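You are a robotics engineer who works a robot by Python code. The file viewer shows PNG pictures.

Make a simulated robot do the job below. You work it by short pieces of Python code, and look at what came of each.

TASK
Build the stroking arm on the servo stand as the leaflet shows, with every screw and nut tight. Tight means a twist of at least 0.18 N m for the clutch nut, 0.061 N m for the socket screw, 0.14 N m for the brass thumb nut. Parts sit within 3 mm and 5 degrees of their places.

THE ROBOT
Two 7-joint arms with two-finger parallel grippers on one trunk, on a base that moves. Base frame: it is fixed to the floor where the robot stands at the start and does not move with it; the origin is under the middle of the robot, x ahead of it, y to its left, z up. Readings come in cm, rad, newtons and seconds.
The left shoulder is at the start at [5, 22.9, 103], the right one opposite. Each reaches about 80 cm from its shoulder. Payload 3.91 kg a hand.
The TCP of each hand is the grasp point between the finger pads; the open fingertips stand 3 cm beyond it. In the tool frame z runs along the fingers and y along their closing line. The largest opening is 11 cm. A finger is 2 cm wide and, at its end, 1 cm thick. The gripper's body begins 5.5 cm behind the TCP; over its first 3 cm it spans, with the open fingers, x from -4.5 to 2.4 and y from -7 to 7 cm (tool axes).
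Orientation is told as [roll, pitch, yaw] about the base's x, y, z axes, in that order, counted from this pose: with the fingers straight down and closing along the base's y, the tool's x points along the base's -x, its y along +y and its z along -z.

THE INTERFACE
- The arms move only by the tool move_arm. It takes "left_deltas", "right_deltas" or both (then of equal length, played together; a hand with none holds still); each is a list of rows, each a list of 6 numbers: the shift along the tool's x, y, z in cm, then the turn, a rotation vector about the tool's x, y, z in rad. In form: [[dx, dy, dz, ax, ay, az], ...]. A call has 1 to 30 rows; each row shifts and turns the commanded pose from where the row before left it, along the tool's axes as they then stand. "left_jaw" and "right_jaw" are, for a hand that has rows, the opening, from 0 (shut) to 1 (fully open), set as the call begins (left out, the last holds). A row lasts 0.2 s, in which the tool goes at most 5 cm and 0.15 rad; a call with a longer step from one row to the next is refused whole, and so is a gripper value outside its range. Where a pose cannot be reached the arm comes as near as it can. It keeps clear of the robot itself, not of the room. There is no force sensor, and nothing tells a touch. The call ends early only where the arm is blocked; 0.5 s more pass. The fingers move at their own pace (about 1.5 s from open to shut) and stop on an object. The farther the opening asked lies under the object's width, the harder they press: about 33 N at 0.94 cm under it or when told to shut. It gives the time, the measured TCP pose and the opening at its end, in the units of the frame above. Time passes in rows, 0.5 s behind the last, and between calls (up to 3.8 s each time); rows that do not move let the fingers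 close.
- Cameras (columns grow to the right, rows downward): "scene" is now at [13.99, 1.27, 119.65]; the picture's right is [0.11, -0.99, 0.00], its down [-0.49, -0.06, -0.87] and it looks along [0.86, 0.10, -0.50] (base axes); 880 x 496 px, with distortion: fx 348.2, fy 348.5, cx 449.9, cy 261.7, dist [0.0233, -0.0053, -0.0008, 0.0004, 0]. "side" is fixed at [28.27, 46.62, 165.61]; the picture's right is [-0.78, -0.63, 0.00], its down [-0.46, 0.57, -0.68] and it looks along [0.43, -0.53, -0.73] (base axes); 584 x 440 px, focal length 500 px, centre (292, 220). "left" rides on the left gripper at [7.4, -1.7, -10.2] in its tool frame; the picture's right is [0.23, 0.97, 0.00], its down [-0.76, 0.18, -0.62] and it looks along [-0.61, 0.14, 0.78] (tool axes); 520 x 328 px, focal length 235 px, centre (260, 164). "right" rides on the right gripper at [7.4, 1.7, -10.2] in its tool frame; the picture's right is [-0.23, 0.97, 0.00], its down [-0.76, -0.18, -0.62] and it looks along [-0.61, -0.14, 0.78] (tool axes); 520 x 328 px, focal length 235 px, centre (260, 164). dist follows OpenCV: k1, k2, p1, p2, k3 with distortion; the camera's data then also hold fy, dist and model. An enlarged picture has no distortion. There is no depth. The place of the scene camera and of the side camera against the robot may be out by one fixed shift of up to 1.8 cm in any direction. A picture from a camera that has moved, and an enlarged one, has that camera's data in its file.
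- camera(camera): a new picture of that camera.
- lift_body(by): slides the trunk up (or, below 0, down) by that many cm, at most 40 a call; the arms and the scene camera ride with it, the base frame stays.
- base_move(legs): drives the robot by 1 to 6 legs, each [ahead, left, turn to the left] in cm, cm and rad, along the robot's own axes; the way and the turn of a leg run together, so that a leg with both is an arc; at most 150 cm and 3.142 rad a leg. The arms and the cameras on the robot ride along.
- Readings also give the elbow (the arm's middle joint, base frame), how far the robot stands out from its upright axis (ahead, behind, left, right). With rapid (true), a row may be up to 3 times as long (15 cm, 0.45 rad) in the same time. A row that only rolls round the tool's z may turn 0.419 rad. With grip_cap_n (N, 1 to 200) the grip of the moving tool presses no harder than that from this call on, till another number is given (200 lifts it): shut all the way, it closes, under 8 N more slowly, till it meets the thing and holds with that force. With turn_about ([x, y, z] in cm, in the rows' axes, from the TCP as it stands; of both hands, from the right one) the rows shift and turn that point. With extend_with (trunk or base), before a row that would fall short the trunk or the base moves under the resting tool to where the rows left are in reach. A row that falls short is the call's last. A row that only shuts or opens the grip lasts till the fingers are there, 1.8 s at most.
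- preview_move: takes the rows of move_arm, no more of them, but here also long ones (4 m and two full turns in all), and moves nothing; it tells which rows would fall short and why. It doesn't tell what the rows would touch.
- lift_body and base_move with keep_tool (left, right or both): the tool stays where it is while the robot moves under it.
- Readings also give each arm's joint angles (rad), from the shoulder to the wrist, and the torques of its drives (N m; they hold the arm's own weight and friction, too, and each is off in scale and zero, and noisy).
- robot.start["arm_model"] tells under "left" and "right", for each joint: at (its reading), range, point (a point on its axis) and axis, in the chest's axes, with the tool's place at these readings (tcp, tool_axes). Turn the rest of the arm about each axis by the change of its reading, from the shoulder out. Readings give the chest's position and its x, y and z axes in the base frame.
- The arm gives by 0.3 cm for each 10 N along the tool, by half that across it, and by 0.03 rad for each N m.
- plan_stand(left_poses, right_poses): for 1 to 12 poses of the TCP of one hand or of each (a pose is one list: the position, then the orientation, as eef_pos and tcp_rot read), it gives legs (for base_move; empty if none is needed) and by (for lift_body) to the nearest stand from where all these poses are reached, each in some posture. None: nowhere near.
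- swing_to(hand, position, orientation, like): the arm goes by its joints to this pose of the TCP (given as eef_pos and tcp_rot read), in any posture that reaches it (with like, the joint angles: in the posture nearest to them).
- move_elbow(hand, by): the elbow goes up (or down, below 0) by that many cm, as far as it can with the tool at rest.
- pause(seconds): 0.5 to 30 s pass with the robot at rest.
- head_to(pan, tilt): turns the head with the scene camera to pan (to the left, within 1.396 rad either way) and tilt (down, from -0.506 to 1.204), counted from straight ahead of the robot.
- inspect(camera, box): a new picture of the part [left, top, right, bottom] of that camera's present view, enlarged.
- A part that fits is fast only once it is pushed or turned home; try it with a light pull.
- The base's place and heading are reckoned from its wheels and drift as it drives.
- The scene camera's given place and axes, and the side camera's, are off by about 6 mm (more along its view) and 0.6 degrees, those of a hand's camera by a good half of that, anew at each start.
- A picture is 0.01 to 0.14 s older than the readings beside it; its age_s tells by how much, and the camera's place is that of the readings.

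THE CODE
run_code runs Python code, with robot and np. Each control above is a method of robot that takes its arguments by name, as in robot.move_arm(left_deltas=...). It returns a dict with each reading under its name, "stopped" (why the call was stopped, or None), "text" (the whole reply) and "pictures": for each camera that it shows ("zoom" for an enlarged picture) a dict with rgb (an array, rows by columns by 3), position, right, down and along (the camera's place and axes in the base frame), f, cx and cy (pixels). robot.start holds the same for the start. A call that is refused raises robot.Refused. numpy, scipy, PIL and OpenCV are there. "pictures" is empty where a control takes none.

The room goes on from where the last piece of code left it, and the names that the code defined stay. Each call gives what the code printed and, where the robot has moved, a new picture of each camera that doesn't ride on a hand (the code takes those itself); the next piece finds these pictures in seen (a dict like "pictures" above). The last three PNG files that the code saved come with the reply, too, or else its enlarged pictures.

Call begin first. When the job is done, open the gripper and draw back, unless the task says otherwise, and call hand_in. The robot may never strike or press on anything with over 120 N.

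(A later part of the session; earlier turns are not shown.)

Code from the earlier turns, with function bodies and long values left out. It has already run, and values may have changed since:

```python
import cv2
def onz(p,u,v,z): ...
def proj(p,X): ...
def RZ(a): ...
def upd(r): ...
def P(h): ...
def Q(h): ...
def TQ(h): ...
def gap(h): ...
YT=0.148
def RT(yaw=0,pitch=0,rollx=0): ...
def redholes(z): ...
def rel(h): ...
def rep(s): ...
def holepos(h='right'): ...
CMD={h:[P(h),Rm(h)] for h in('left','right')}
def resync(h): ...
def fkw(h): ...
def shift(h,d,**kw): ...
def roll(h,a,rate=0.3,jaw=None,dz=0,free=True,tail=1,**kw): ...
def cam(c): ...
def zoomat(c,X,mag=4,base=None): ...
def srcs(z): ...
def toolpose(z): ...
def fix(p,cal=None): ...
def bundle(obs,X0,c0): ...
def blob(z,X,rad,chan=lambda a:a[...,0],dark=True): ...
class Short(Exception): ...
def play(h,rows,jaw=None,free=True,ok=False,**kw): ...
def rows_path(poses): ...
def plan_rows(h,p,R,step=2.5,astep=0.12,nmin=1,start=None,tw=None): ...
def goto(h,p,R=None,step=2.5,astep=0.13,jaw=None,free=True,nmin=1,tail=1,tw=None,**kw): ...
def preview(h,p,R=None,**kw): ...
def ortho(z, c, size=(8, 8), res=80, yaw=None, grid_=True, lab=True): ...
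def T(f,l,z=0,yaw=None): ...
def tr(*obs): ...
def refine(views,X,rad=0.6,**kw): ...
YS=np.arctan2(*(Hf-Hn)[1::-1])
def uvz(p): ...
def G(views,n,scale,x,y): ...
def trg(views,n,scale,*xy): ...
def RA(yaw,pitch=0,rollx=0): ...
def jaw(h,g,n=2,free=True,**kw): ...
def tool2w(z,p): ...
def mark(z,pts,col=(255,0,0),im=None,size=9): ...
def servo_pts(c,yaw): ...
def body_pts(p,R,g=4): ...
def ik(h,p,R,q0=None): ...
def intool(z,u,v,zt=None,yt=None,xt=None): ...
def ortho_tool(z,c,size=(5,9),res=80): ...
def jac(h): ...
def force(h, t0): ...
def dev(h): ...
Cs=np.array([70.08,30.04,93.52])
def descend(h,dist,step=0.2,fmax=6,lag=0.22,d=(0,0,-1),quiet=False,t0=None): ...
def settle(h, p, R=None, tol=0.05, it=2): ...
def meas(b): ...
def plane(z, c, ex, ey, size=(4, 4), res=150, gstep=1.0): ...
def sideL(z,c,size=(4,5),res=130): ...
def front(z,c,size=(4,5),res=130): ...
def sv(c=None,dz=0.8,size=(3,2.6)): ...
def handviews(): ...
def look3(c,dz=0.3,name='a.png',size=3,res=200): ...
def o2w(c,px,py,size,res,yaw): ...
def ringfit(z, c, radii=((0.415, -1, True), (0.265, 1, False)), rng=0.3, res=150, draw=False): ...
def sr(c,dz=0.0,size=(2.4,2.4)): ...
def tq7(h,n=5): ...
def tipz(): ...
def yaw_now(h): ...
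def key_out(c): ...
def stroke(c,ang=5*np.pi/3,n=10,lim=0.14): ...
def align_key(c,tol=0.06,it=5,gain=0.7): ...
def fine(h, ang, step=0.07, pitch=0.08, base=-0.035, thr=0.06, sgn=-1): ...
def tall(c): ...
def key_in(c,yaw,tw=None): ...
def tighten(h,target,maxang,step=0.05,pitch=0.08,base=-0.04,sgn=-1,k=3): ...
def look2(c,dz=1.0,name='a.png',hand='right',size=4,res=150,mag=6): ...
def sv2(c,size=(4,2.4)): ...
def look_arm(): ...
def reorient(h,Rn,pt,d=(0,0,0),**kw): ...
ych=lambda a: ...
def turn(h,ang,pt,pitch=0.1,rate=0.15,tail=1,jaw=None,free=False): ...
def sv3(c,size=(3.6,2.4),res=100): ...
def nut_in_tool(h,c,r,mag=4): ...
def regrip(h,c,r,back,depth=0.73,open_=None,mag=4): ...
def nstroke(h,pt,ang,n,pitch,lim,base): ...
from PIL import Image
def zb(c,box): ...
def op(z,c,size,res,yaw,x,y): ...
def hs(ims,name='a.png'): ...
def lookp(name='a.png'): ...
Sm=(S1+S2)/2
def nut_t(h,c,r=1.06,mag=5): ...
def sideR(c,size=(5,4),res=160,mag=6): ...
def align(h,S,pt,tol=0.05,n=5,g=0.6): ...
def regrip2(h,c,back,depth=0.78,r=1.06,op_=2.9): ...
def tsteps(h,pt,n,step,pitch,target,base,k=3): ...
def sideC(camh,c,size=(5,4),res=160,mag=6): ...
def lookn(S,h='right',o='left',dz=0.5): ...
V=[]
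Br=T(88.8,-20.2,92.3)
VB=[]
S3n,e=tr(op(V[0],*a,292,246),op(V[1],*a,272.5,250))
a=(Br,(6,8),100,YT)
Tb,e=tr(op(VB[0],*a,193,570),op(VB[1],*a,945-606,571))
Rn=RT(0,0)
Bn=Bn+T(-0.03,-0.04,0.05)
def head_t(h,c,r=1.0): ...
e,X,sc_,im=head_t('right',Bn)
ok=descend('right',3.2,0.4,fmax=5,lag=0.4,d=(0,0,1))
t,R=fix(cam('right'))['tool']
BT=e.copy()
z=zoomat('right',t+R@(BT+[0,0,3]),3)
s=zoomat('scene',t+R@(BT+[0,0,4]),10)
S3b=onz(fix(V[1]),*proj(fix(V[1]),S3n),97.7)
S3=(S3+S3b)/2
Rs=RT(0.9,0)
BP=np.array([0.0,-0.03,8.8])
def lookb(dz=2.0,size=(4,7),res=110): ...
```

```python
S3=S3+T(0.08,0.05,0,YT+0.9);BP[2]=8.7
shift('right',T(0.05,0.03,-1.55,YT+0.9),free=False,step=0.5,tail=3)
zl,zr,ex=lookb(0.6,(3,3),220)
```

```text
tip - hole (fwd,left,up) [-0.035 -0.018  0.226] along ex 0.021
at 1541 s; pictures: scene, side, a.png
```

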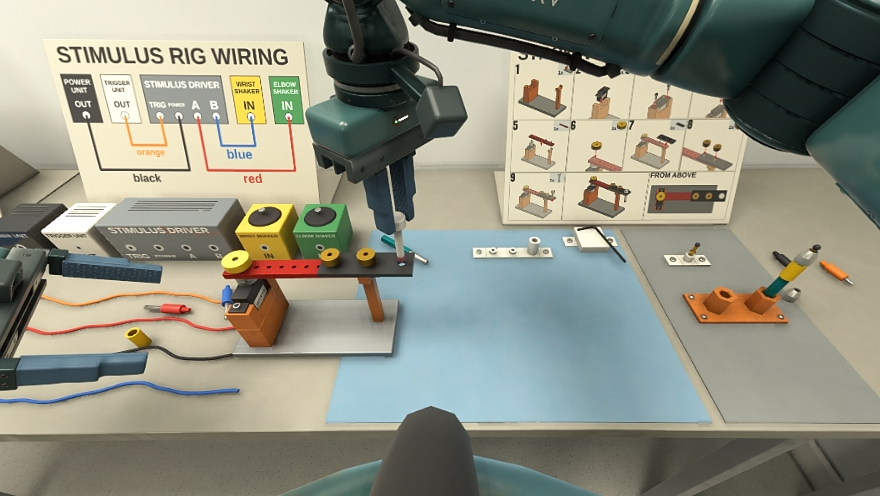

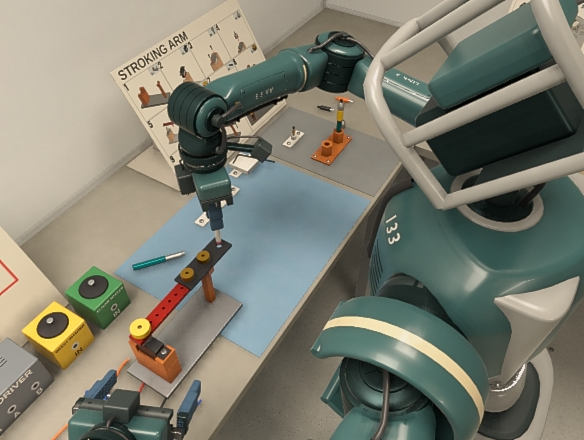

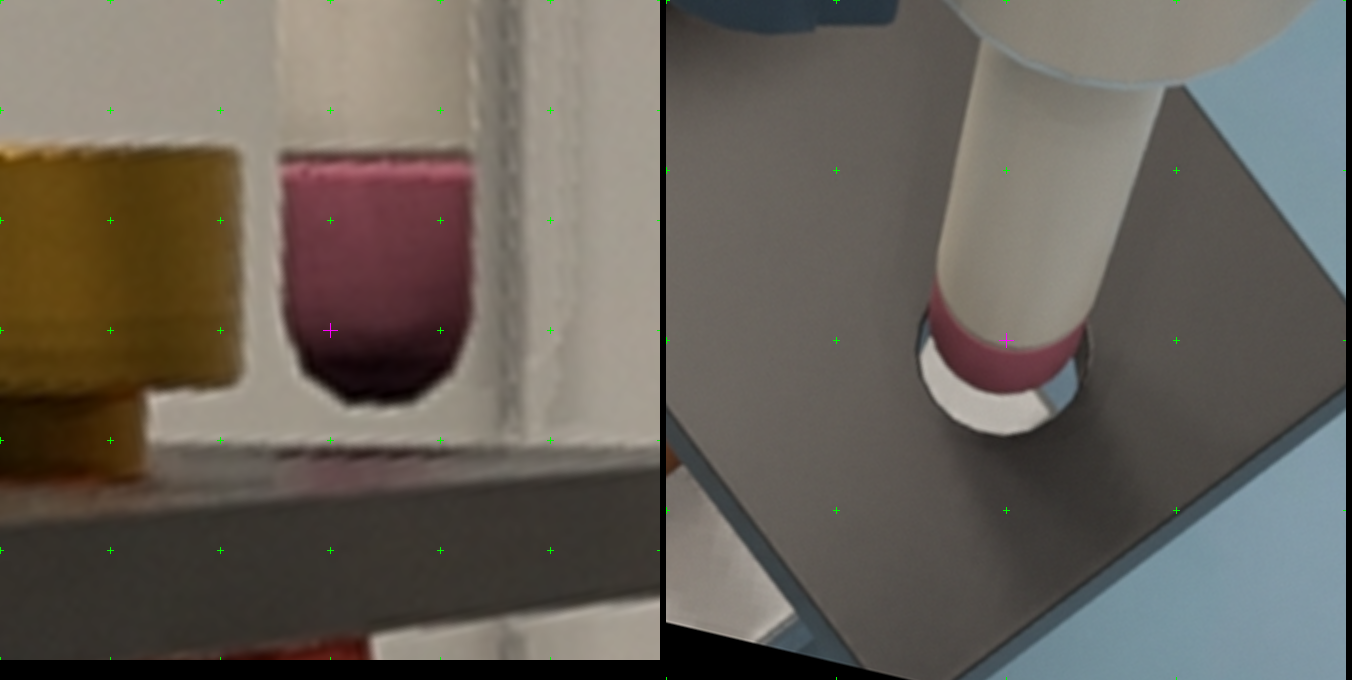

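```python
shift('right',-0.07*ex+[0,0,-0.1],free=False,tail=2)
t0=TQ('right').copy()
ok=descend('right',1.5,0.15,fmax=3.5,lag=0.25,t0=t0)
zl,zr,ex=lookb(0.6,(3,3),220)
```

```text
0 cmd z 106.22 dev [-0.01  0.04  0.  ] F [-0.7 -0.1  1.5]
1 cmd z 106.07 dev [-0.08  0.06 -0.05] F [-0.3 -0.2  0.6]
2 cmd z 105.92 dev [-0.11  0.05 -0.01] F [-0.5 -0.   0.6]
3 cmd z 105.77 dev [-0.04  0.03 -0.1 ] F [-0.5  0.2  1.4]
4 cmd z 105.62 dev [-0.02  0.03  0.  ] F [-0.4 -0.1  1. ]
5 cmd z 105.47 dev [-0.05  0.06  0.  ] F [-0.7 -0.1  1.6]
6 cmd z 105.32 dev [-0.09  0.03  0.01] F [-0.7  0.2  0.9]
7 cmd z 105.17 dev [-0.06  0.02  0.06] F [-0.4  0.1  1.4]
8 cmd z 105.02 dev [-0.06  0.05 -0.03] F [-0.4  0.   1.3]
9 cmd z 104.87 dev [-0.08  0.01 -0.01] F [-0.6 -0.   0.3]
tip - hole (fwd,left,up) [ 0.046 -0.059 -1.442] along ex -0.07
at 1547 s; pictures: scene, side, a.png
```

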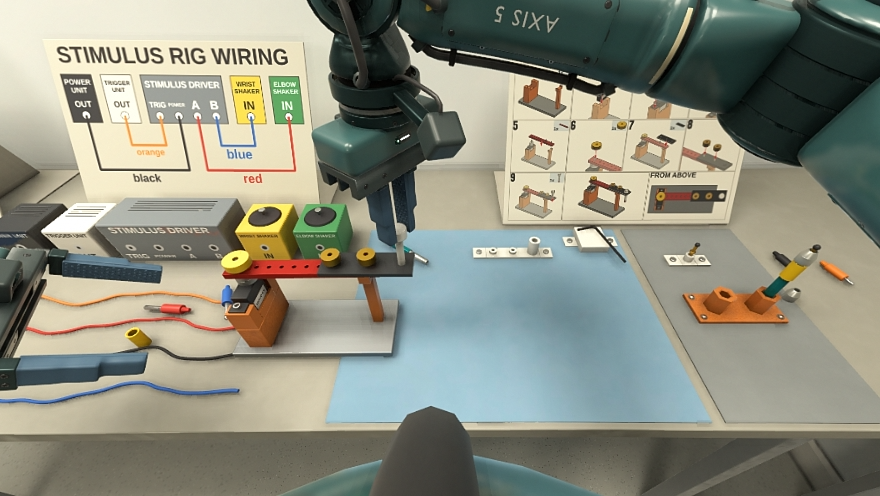

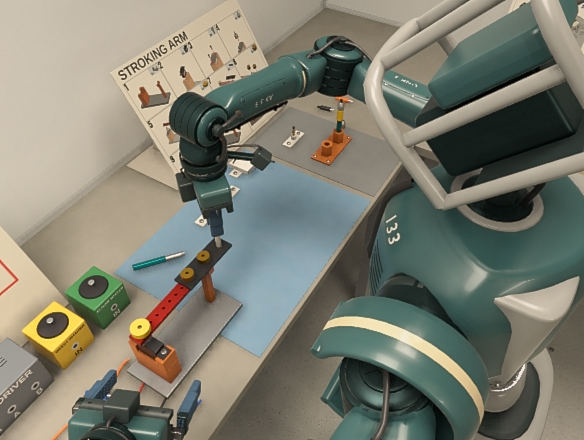

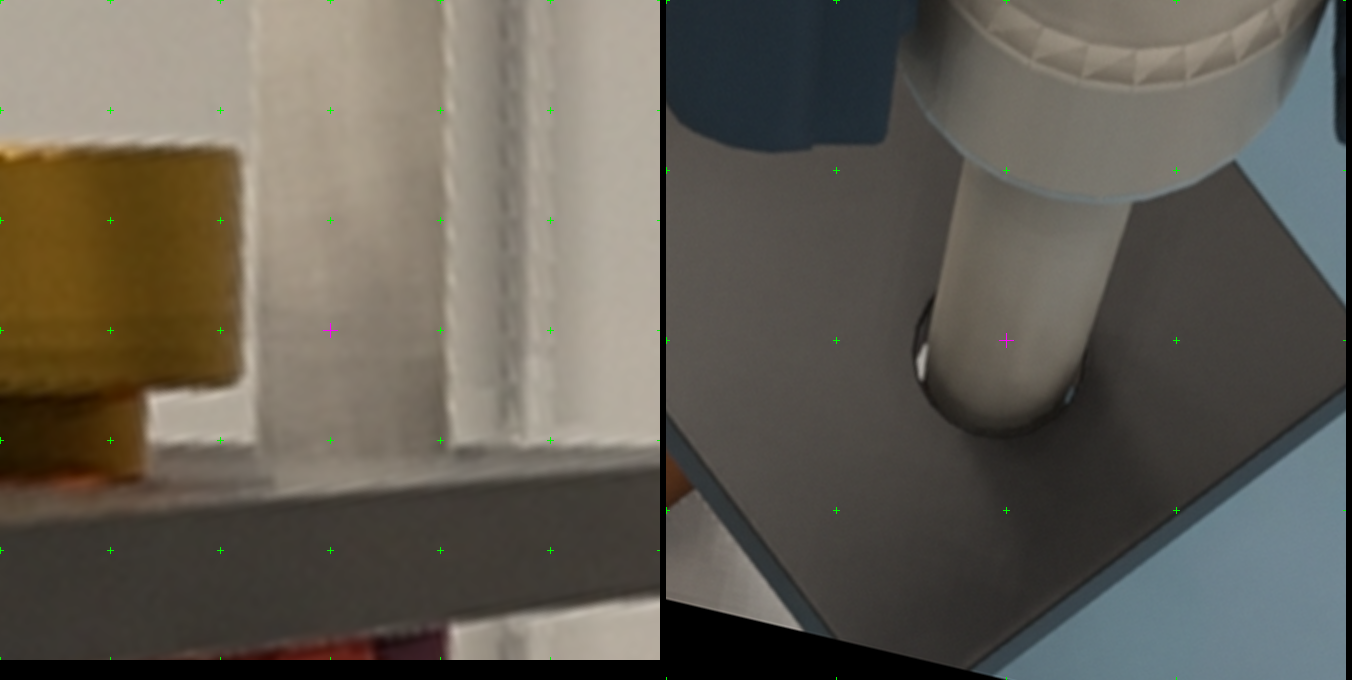

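```python
ok=descend('right',3.3,0.3,fmax=4,lag=0.25,t0=t0)
if ok: ok=descend('right',1.0,0.1,fmax=4.5,lag=0.25,t0=TQ('right').copy())
zl,zr,ex=lookb(0.2,(4,4),170)
```

```text
0 cmd z 104.57 dev [ 0.01 -0.01  0.01] F [-0.6 -0.3  0.6]
1 cmd z 104.27 dev [0.02 0.05 0.11] F [-0.4 -0.4  2. ]
2 cmd z 103.97 dev [ 0.05 -0.    0.04] F [-0.6 -0.3  1.4]
3 cmd z 103.67 dev [-0.02  0.01  0.03] F [-0.2  0.   0.6]
4 cmd z 103.37 dev [-0.01  0.05  0.06] F [-0.2  0.1  1.6]
5 cmd z 103.07 dev [0.07 0.04 0.07] F [-0.1  0.3  1.2]
6 cmd z 102.77 dev [ 0.04 -0.04  0.09] F [-0.1 -0.3  0.7]
7 cmd z 102.47 dev [ 0.04 -0.01  0.1 ] F [-0.1  0.1  1.4]
8 cmd z 102.17 dev [ 0.02 -0.1   0.14] F [ 0.1 -0.1  1.6]
9 cmd z 101.87 dev [ 0.07 -0.18  0.15] F [-0.6  1.3  1.2]
10 cmd z 101.57 dev [ 0.   -0.15  0.14] F [-0.1  1.2  1.1]
0 cmd z 101.47 dev [ 0.01  0.02 -0.07] F [ 0.3 -0.8  0.5]
1 cmd z 101.37 dev [ 0.07  0.01 -0.03] F [ 0.2 -1.3 -0.3]
2 cmd z 101.27 dev [0.07 0.01 0.06] F [ 0.2 -0.8 -0.7]
3 cmd z 101.17 dev [ 0.   -0.02 -0.1 ] F [ 0.2 -1.3 -0.7]
4 cmd z 101.07 dev [-0.02  0.   -0.11] F [ 0.4 -1.5 -0.1]
5 cmd z 100.97 dev [ 0.07 -0.05 -0.11] F [-0.1  0.5  0.3]
6 cmd z 100.87 dev [ 0.07 -0.05 -0.02] F [-0.1  1.3 -0.3]
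7 cmd z 100.77 dev [ 0.04 -0.04  0.01] F [-0.3 -0.3 -0.1]
8 cmd z 100.67 dev [-0.04 -0.02  0.13] F [-0.3  0.7  0.8]
9 cmd z 100.57 dev [-0.05 -0.02  0.2 ] F [0.5 0.8 5.6]
tip - hole (fwd,left,up) [-0.037 -0.098 -5.475] along ex -0.017
at 1557 s; pictures: scene, side, a.png
```

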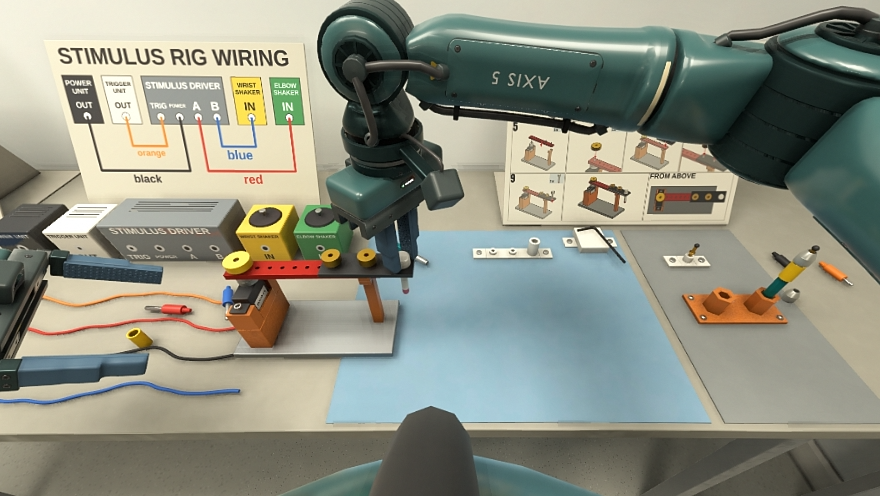

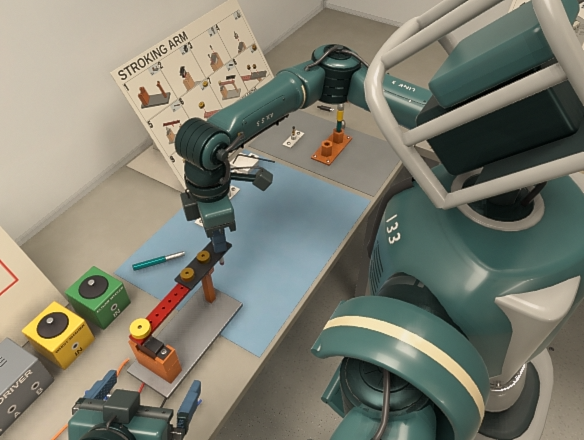

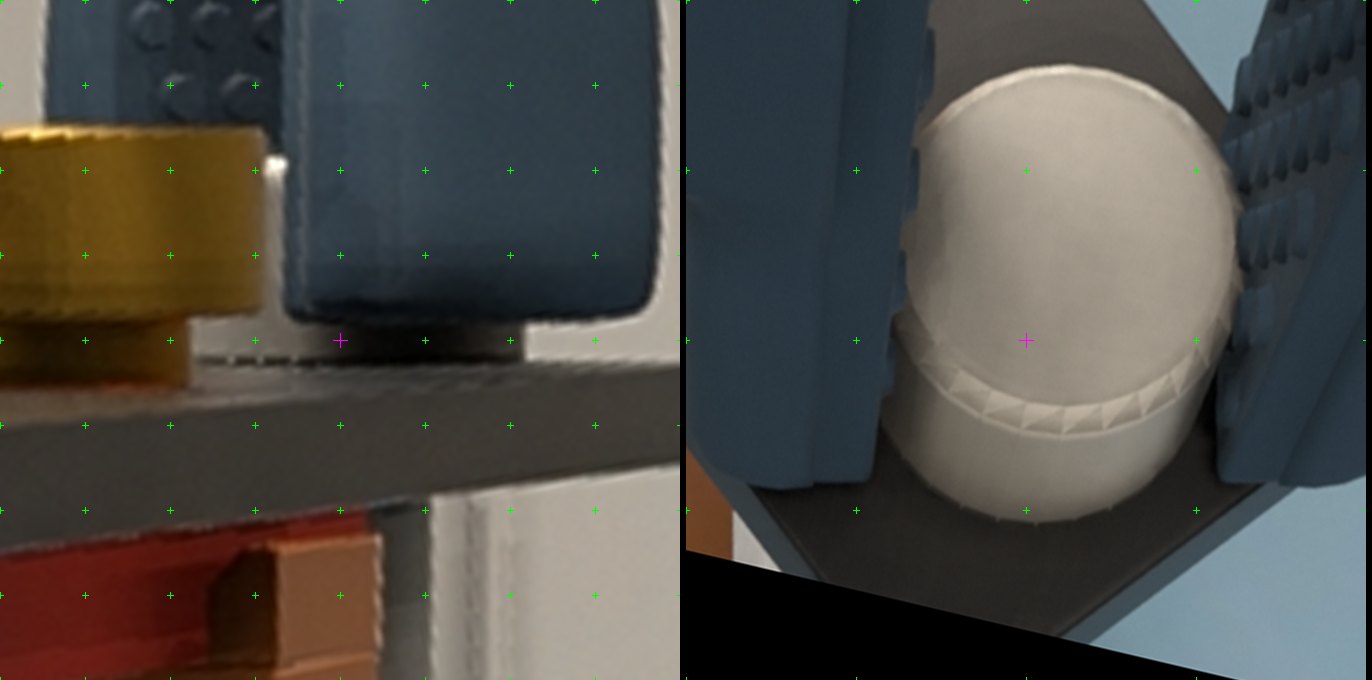

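```python
tA=TQ('right').copy();z0=fkw('right')[0][2];ims=[sideC('left',S3,(4,3),150,6)[0]]
for i in range(6):
    shift('right',[0,0,0.1],free=False,tail=1);print(i,np.round(force('right',t0),1),round(fkw('right')[0][2]-z0,2))
    if force('right',t0)[2]<-3.5: break
ims.append(sideC('left',S3,(4,3),150,6)[0]);hs(ims)
```

```text
0 [0.3 2.5 4.6] 0.1
1 [-0.   2.9  2. ] 0.1
2 [0.3 3.7 0.8] 0.09
3 [ 0.5  1.6 -4. ] 0.09
at 1559 s; pictures: scene, side, a.png
```

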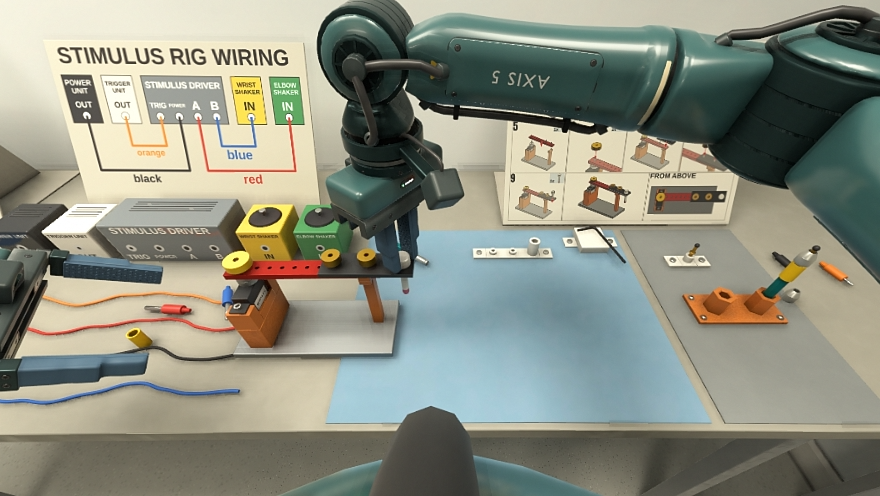

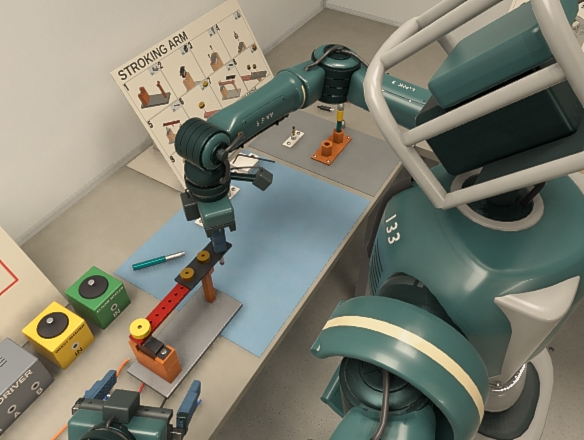

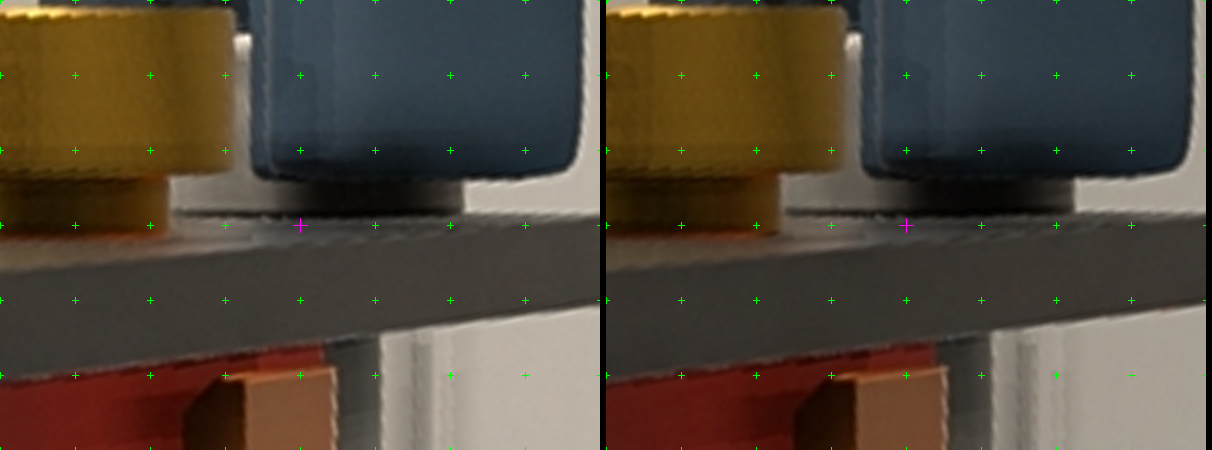

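```python
ims=[ims[-1]]
for i in range(2):
    shift('right',[0,0,0.08],free=False,tail=1);print(i,np.round(force('right',t0),1),round(fkw('right')[0][2]-z0,2))
    ims.append(sideC('left',S3,(4,3),150,6)[0])
    if force('right',t0)[2]<-6: break
hs(ims)
```

```text
0 [-0.8  3.2 -4. ] 0.08
1 [-0.7  4.4 -5.8] -0.09
at 1561 s; pictures: scene, side, a.png
```

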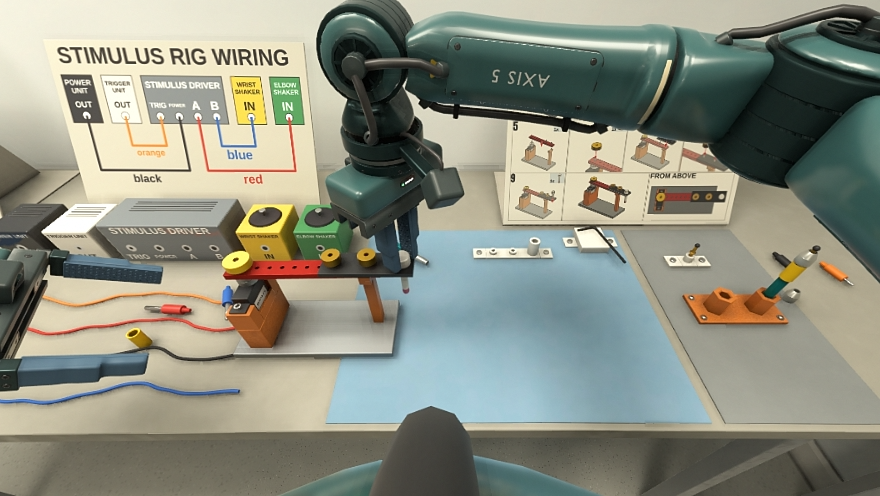

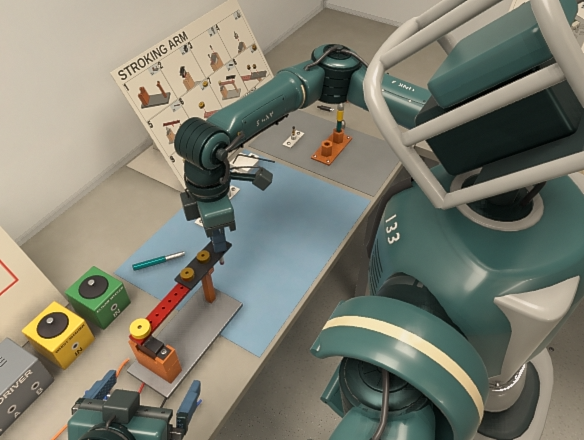

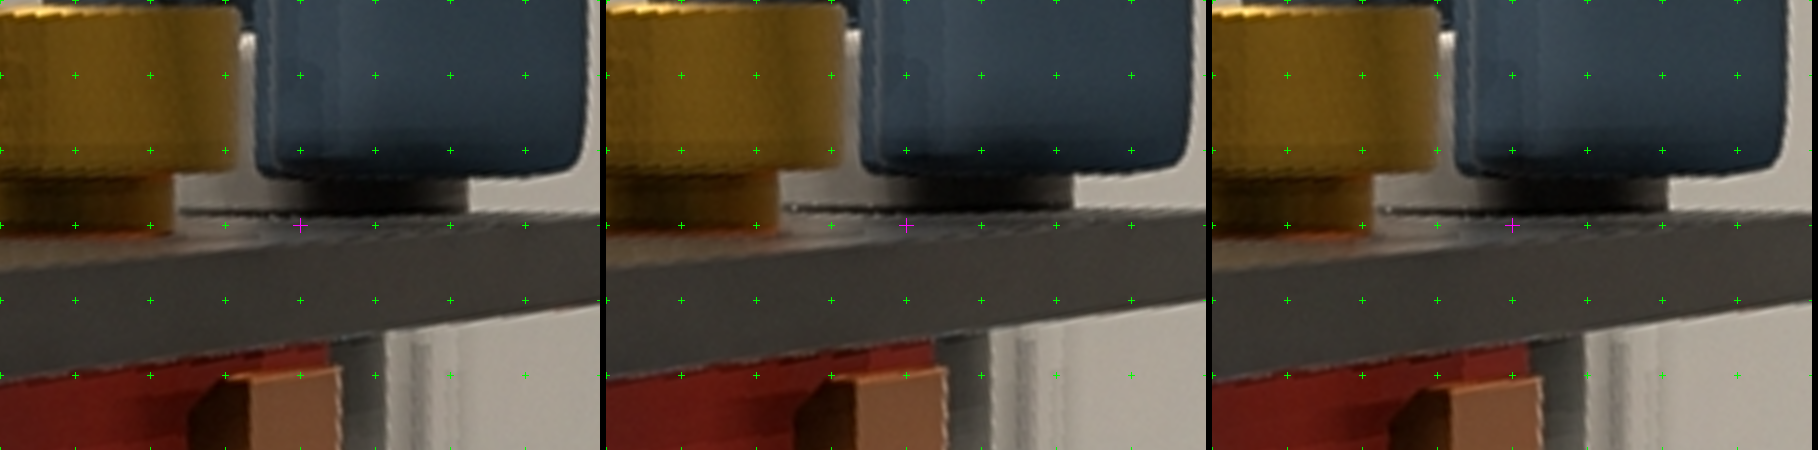

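```python
ims=[ims[-1]]
shift('right',[0,0.05,-0.3],free=False,step=0.1,tail=1);print(np.round(force('right',t0),1))
for i in range(4):
    shift('right',[0,0,-0.08],free=False,tail=1);F=force('right',t0);print(i,np.round(F,1))
    if F[2]>6.5: break
ims.append(sideC('left',S3,(4,3),150,6)[0])
shift('right',[0,0,0.2],free=False,tail=1);print(np.round(force('right',t0),1))
jaw('right',2.8,free=False)
shift('right',[0,0,4],free=True,step=0.8,tail=2)
ims.append(sideC('left',S3,(4,3),150,6)[0]);hs(ims)
```

```text
[-0.   0.4 -0.6]
0 [ 0.  -0.6  3.2]
1 [ 0.1 -0.7  3.6]
2 [ 0.5 -0.7  5.1]
3 [ 0.4 -0.7  7.5]
[ 0.8 -0.   1.5]
at 1567 s; pictures: scene, side, a.png
```

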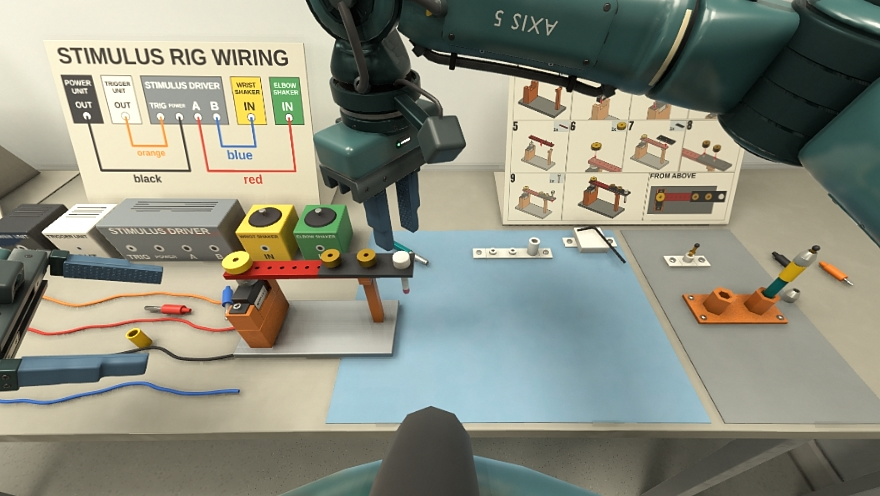

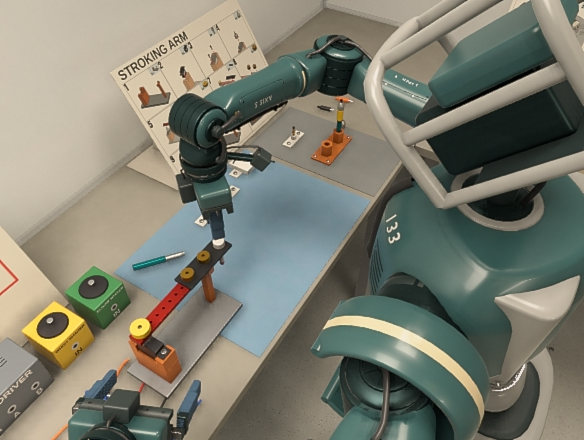

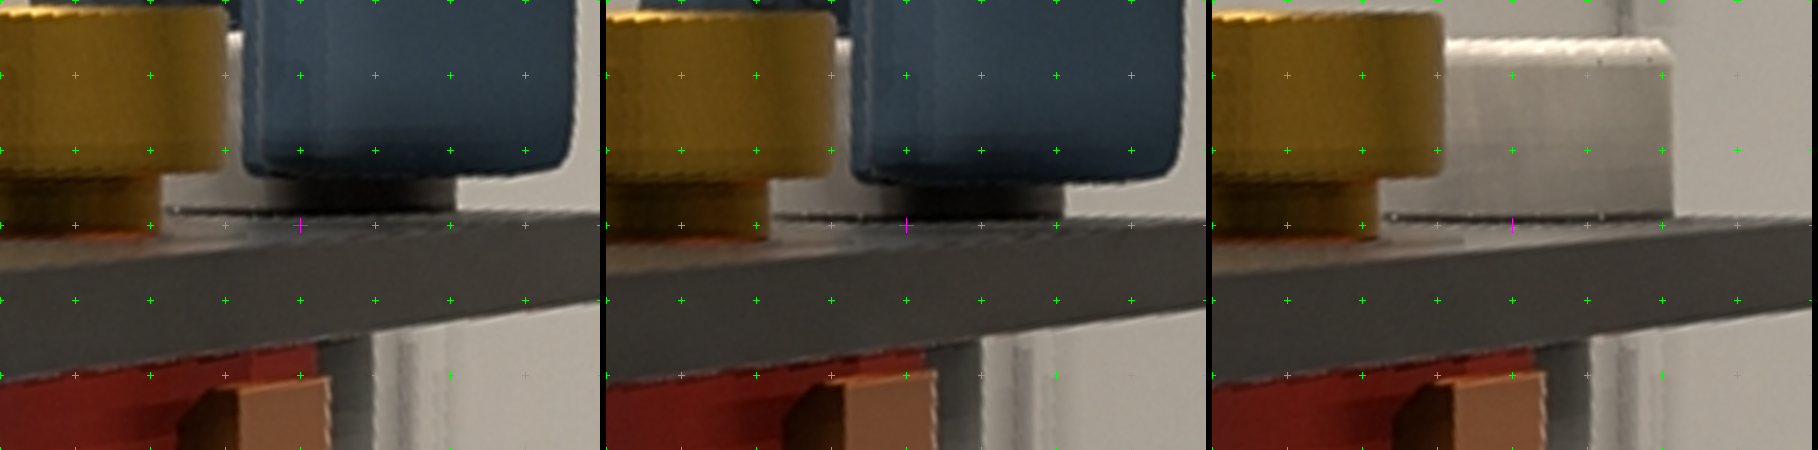

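```python
goto('right',T(66,-22,105),RT(0,0),free=True,jaw=1)
hubc=Cs+T(0.93,0,1.8,YS)+T(0.2,0.2,0)
z=zoomat('left',hubc,3.5)
im,_,_=sideC('left',hubc,(8,7),120,3.5)
s=zoomat('scene',Sm+T(0,4,-5),3.2)
hs([im],'a.png');Image.fromarray(s['rgb']).resize((1320,745),Image.LANCZOS).save('b.png')
sd=cam('side')['rgb'];s0=robot.start['pictures']['side']['rgb']
hs([cv2.resize(s0,None,fx=1.6,fy=1.6,interpolation=cv2.INTER_CUBIC),cv2.resize(sd,None,fx=1.6,fy=1.6,interpolation=cv2.INTER_CUBIC)],'c.png')
```

```text
at 1569 s; pictures: scene, side, a.png, b.png, c.png
```

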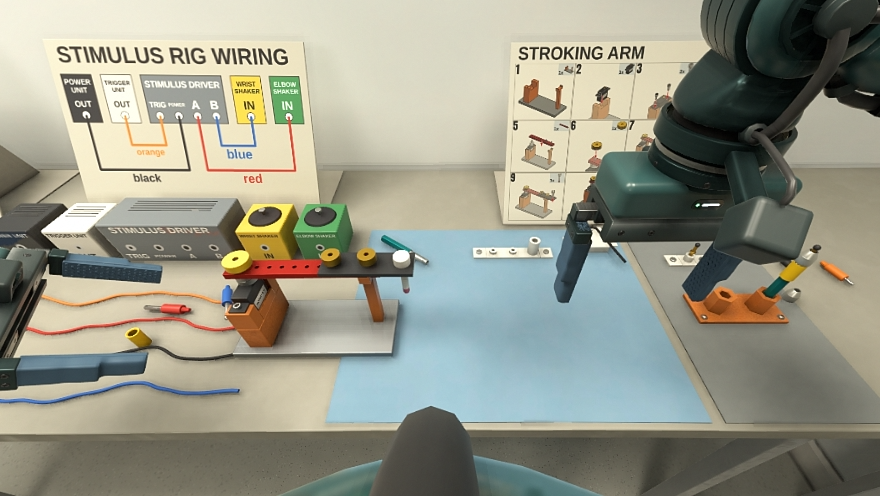

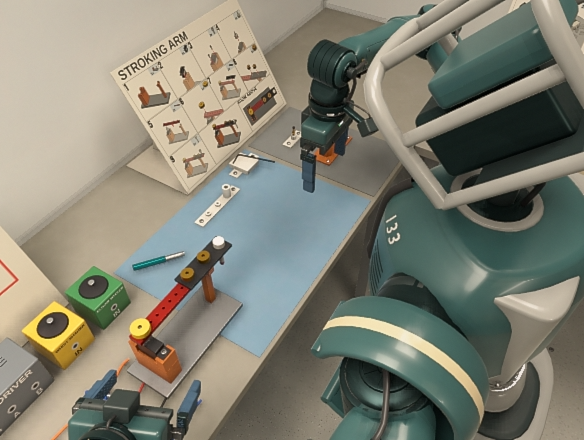

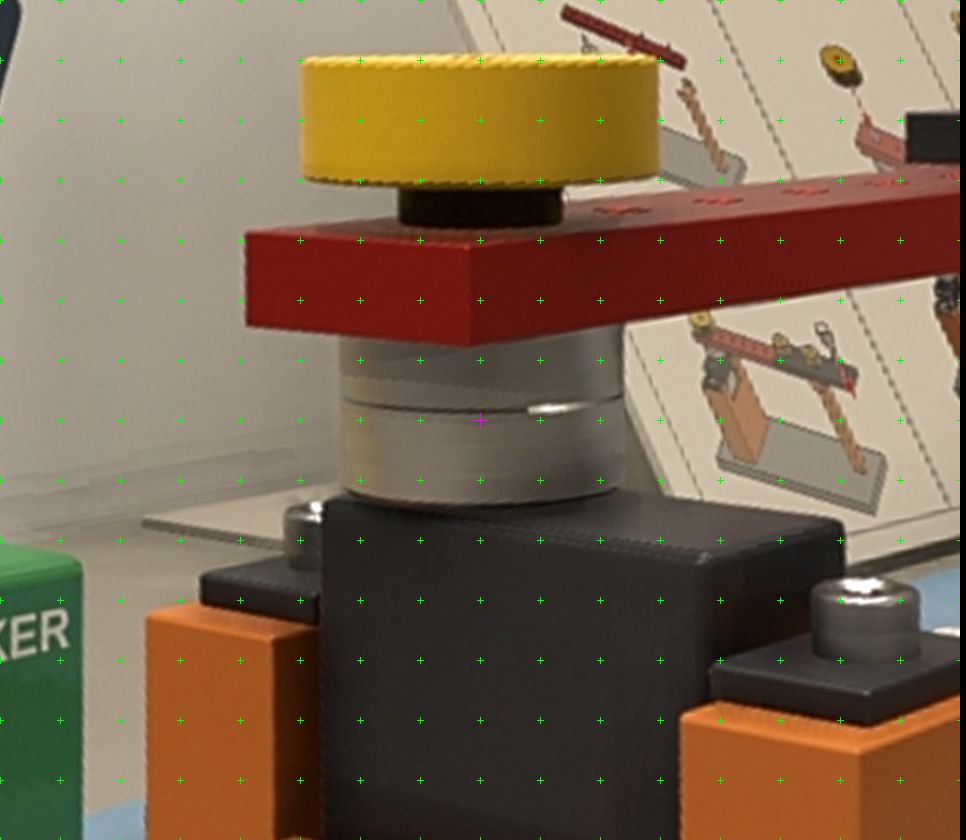

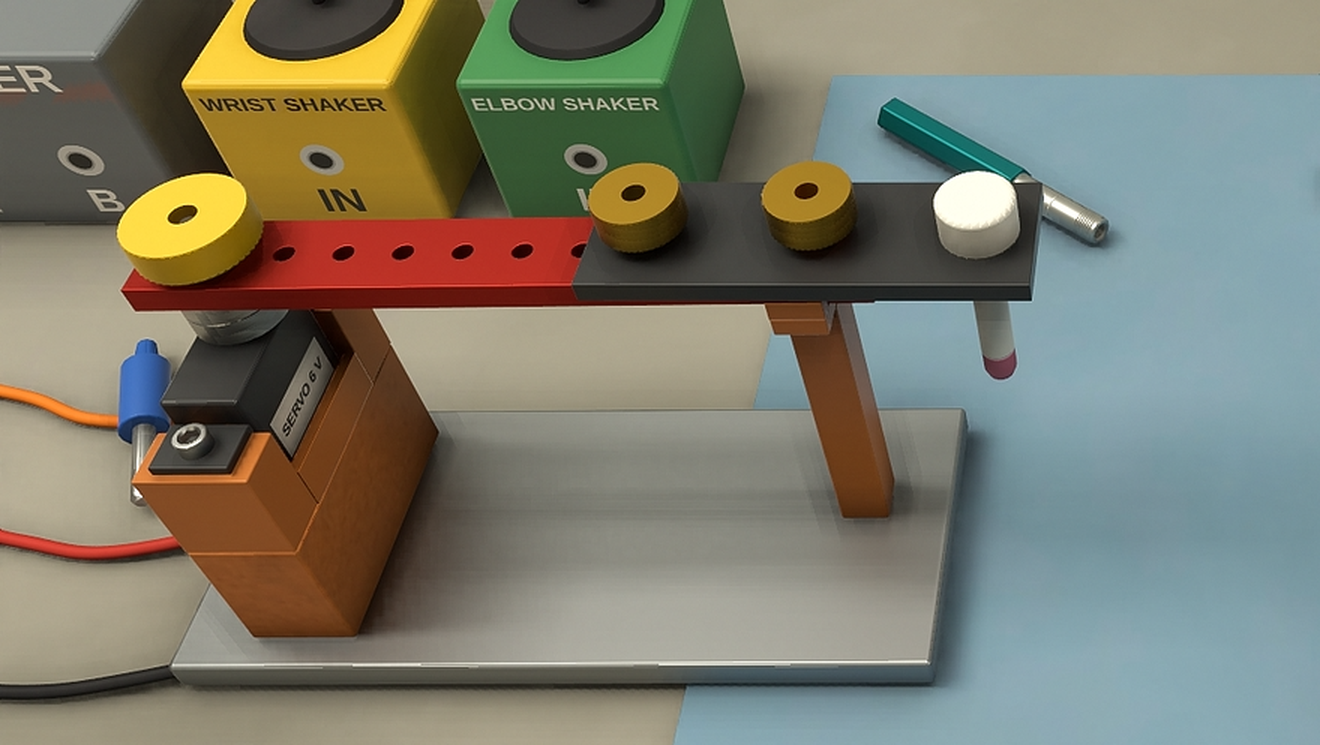

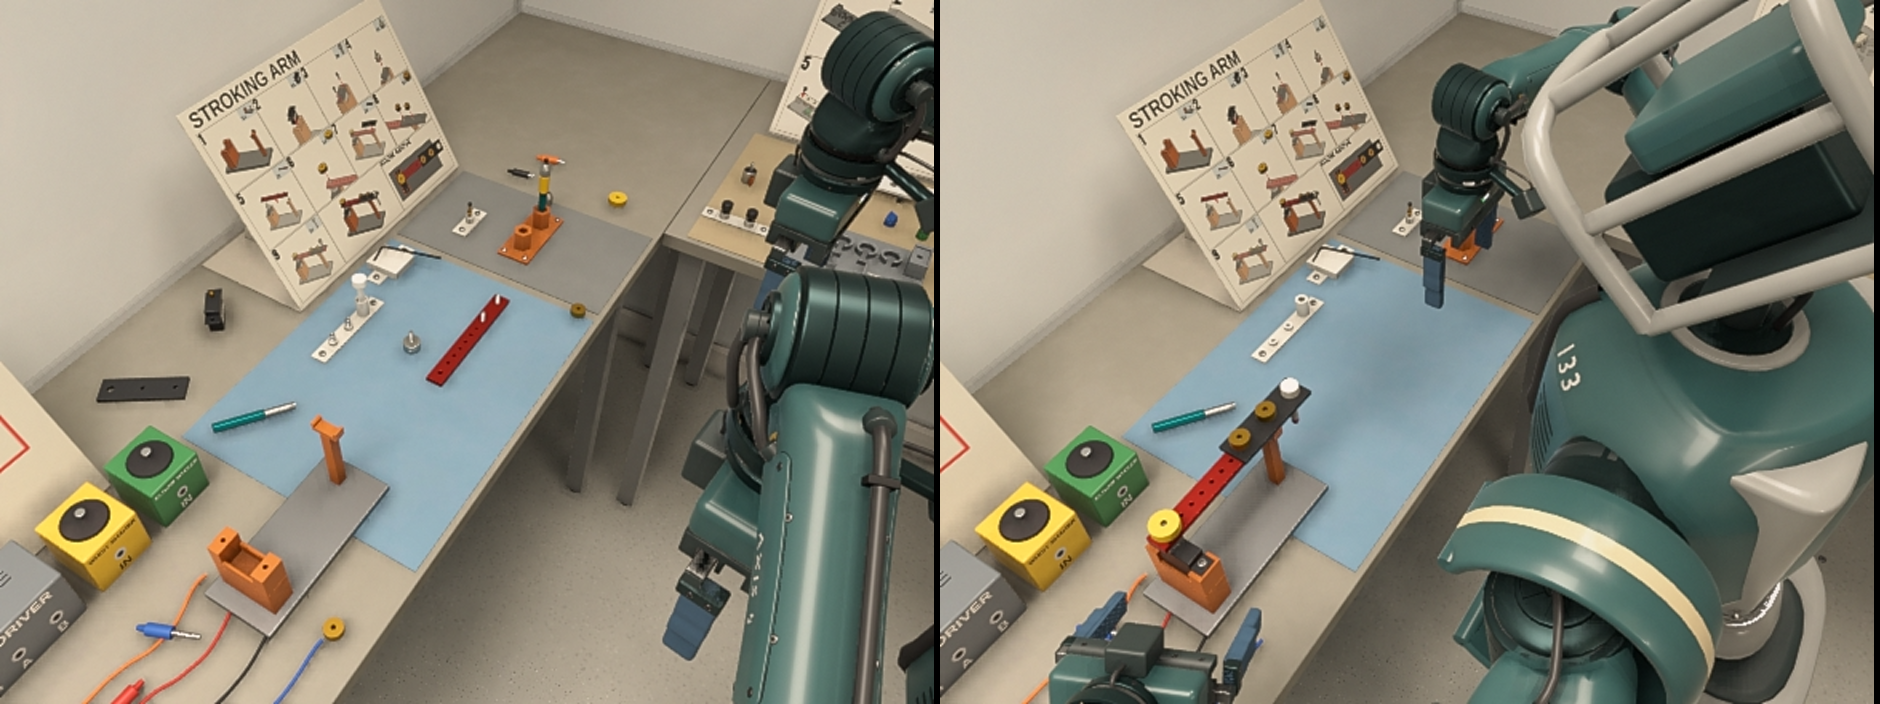

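```python
shift('left',T(-2,3,7),free=True)
goto('left',T(66,32,106),RT(0,0),free=True,jaw=1)
r=robot.base_move(legs=[[-22,0,0]]);upd(r);upd(robot.pause(seconds=2))
print(r['stopped'],uvz(P('left')),uvz(P('right')),gap('left'),gap('right'))
sd=cam('side')['rgb']
hs([cv2.resize(s0,None,fx=1.6,fy=1.6,interpolation=cv2.INTER_CUBIC),cv2.resize(sd,None,fx=1.6,fy=1.6,interpolation=cv2.INTER_CUBIC)],'c.png')
hs([robot.start['pictures']['scene']['rgb'],cam('scene')['rgb']],'b.png')
hs([cv2.resize(robot.inspect(camera='side',box=[90,215,290,405])['pictures']['zoom']['rgb'],None,fx=1.8,fy=1.8,interpolation=cv2.INTER_CUBIC)],'a.png')
```

```text
None [ 43.948  32.06  106.12 ] [ 44.189 -21.865 105.15 ] 10.99 10.98
at 1577 s; pictures: scene, side, c.png, b.png, a.png
```

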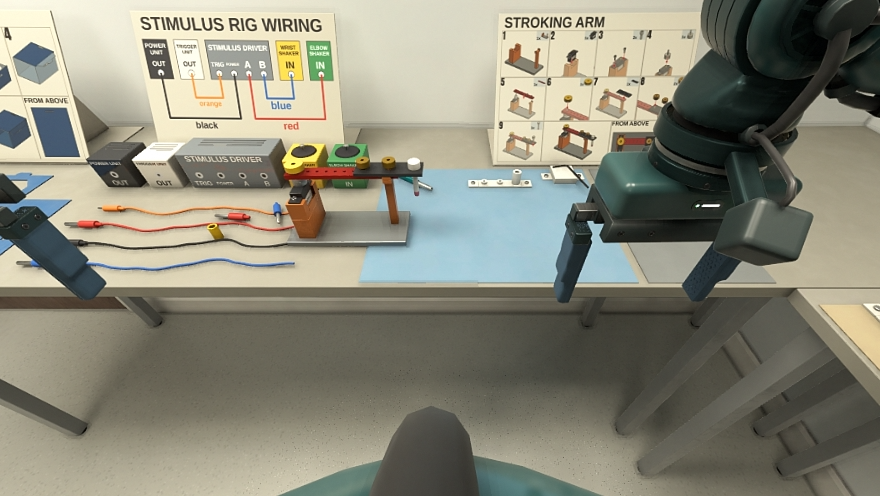

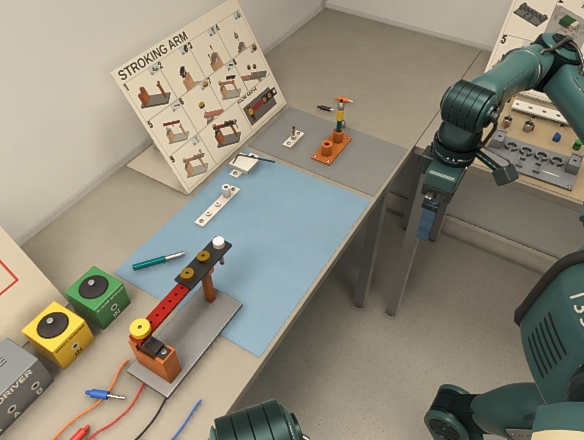

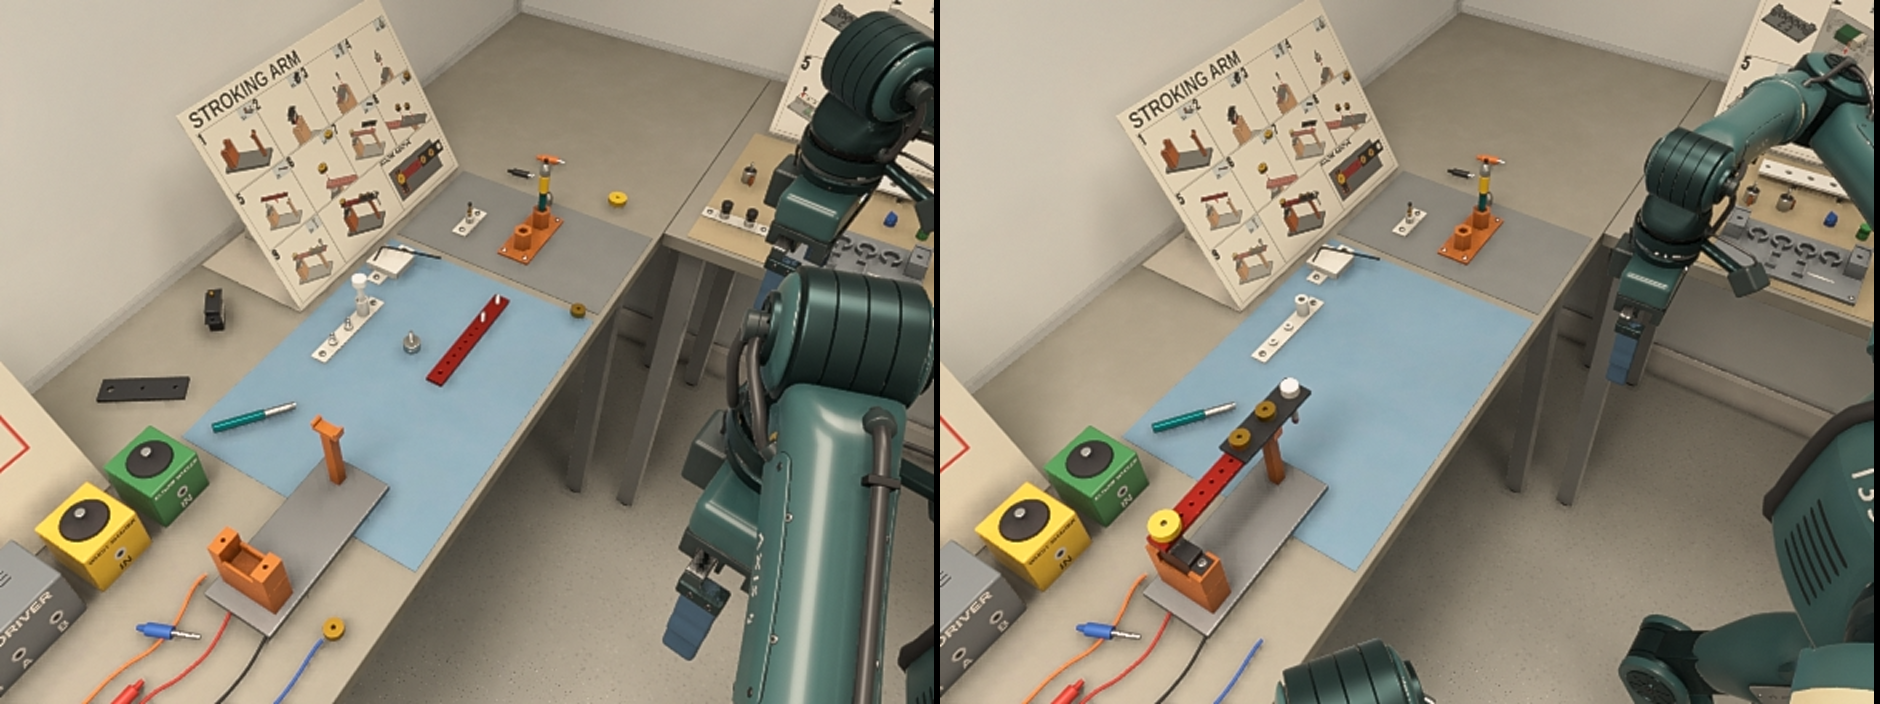

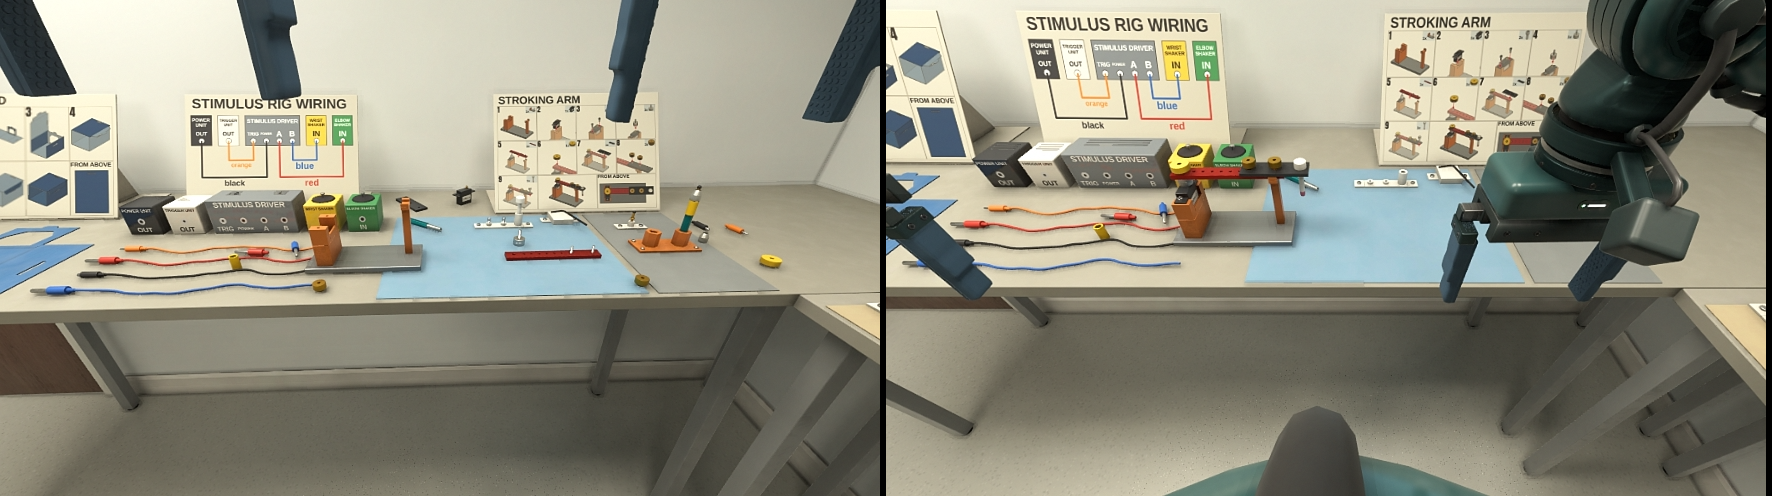

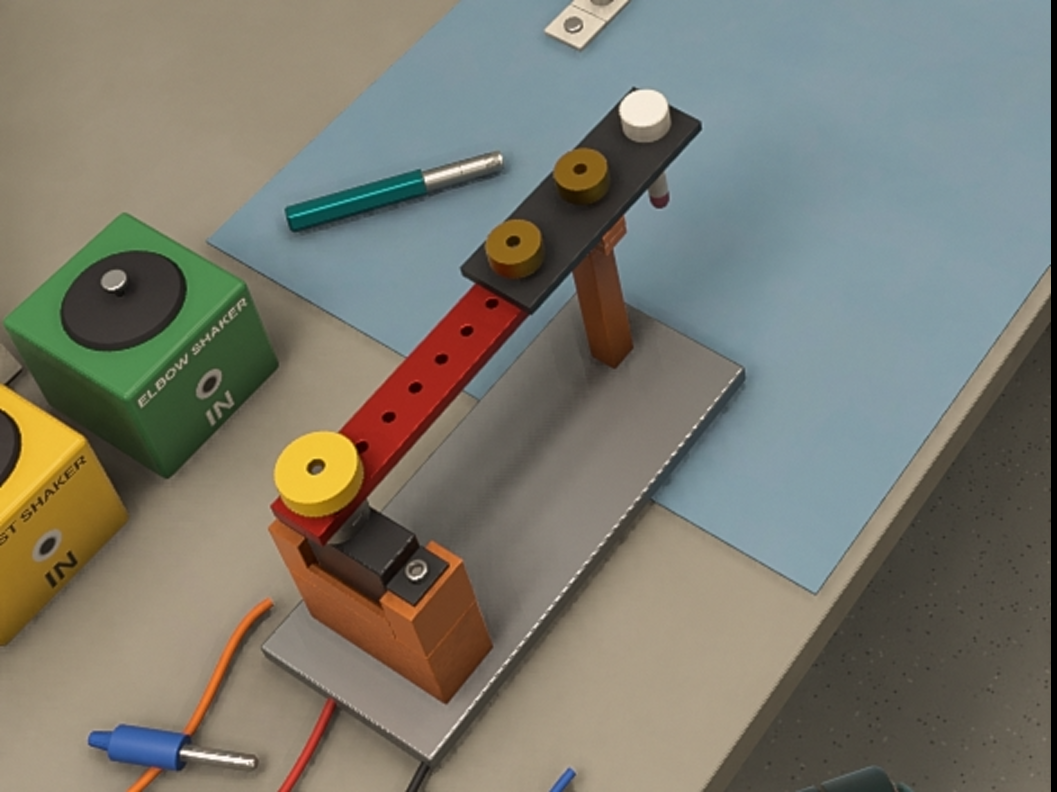

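Request:
hand_in()

```text
Handed in.
```

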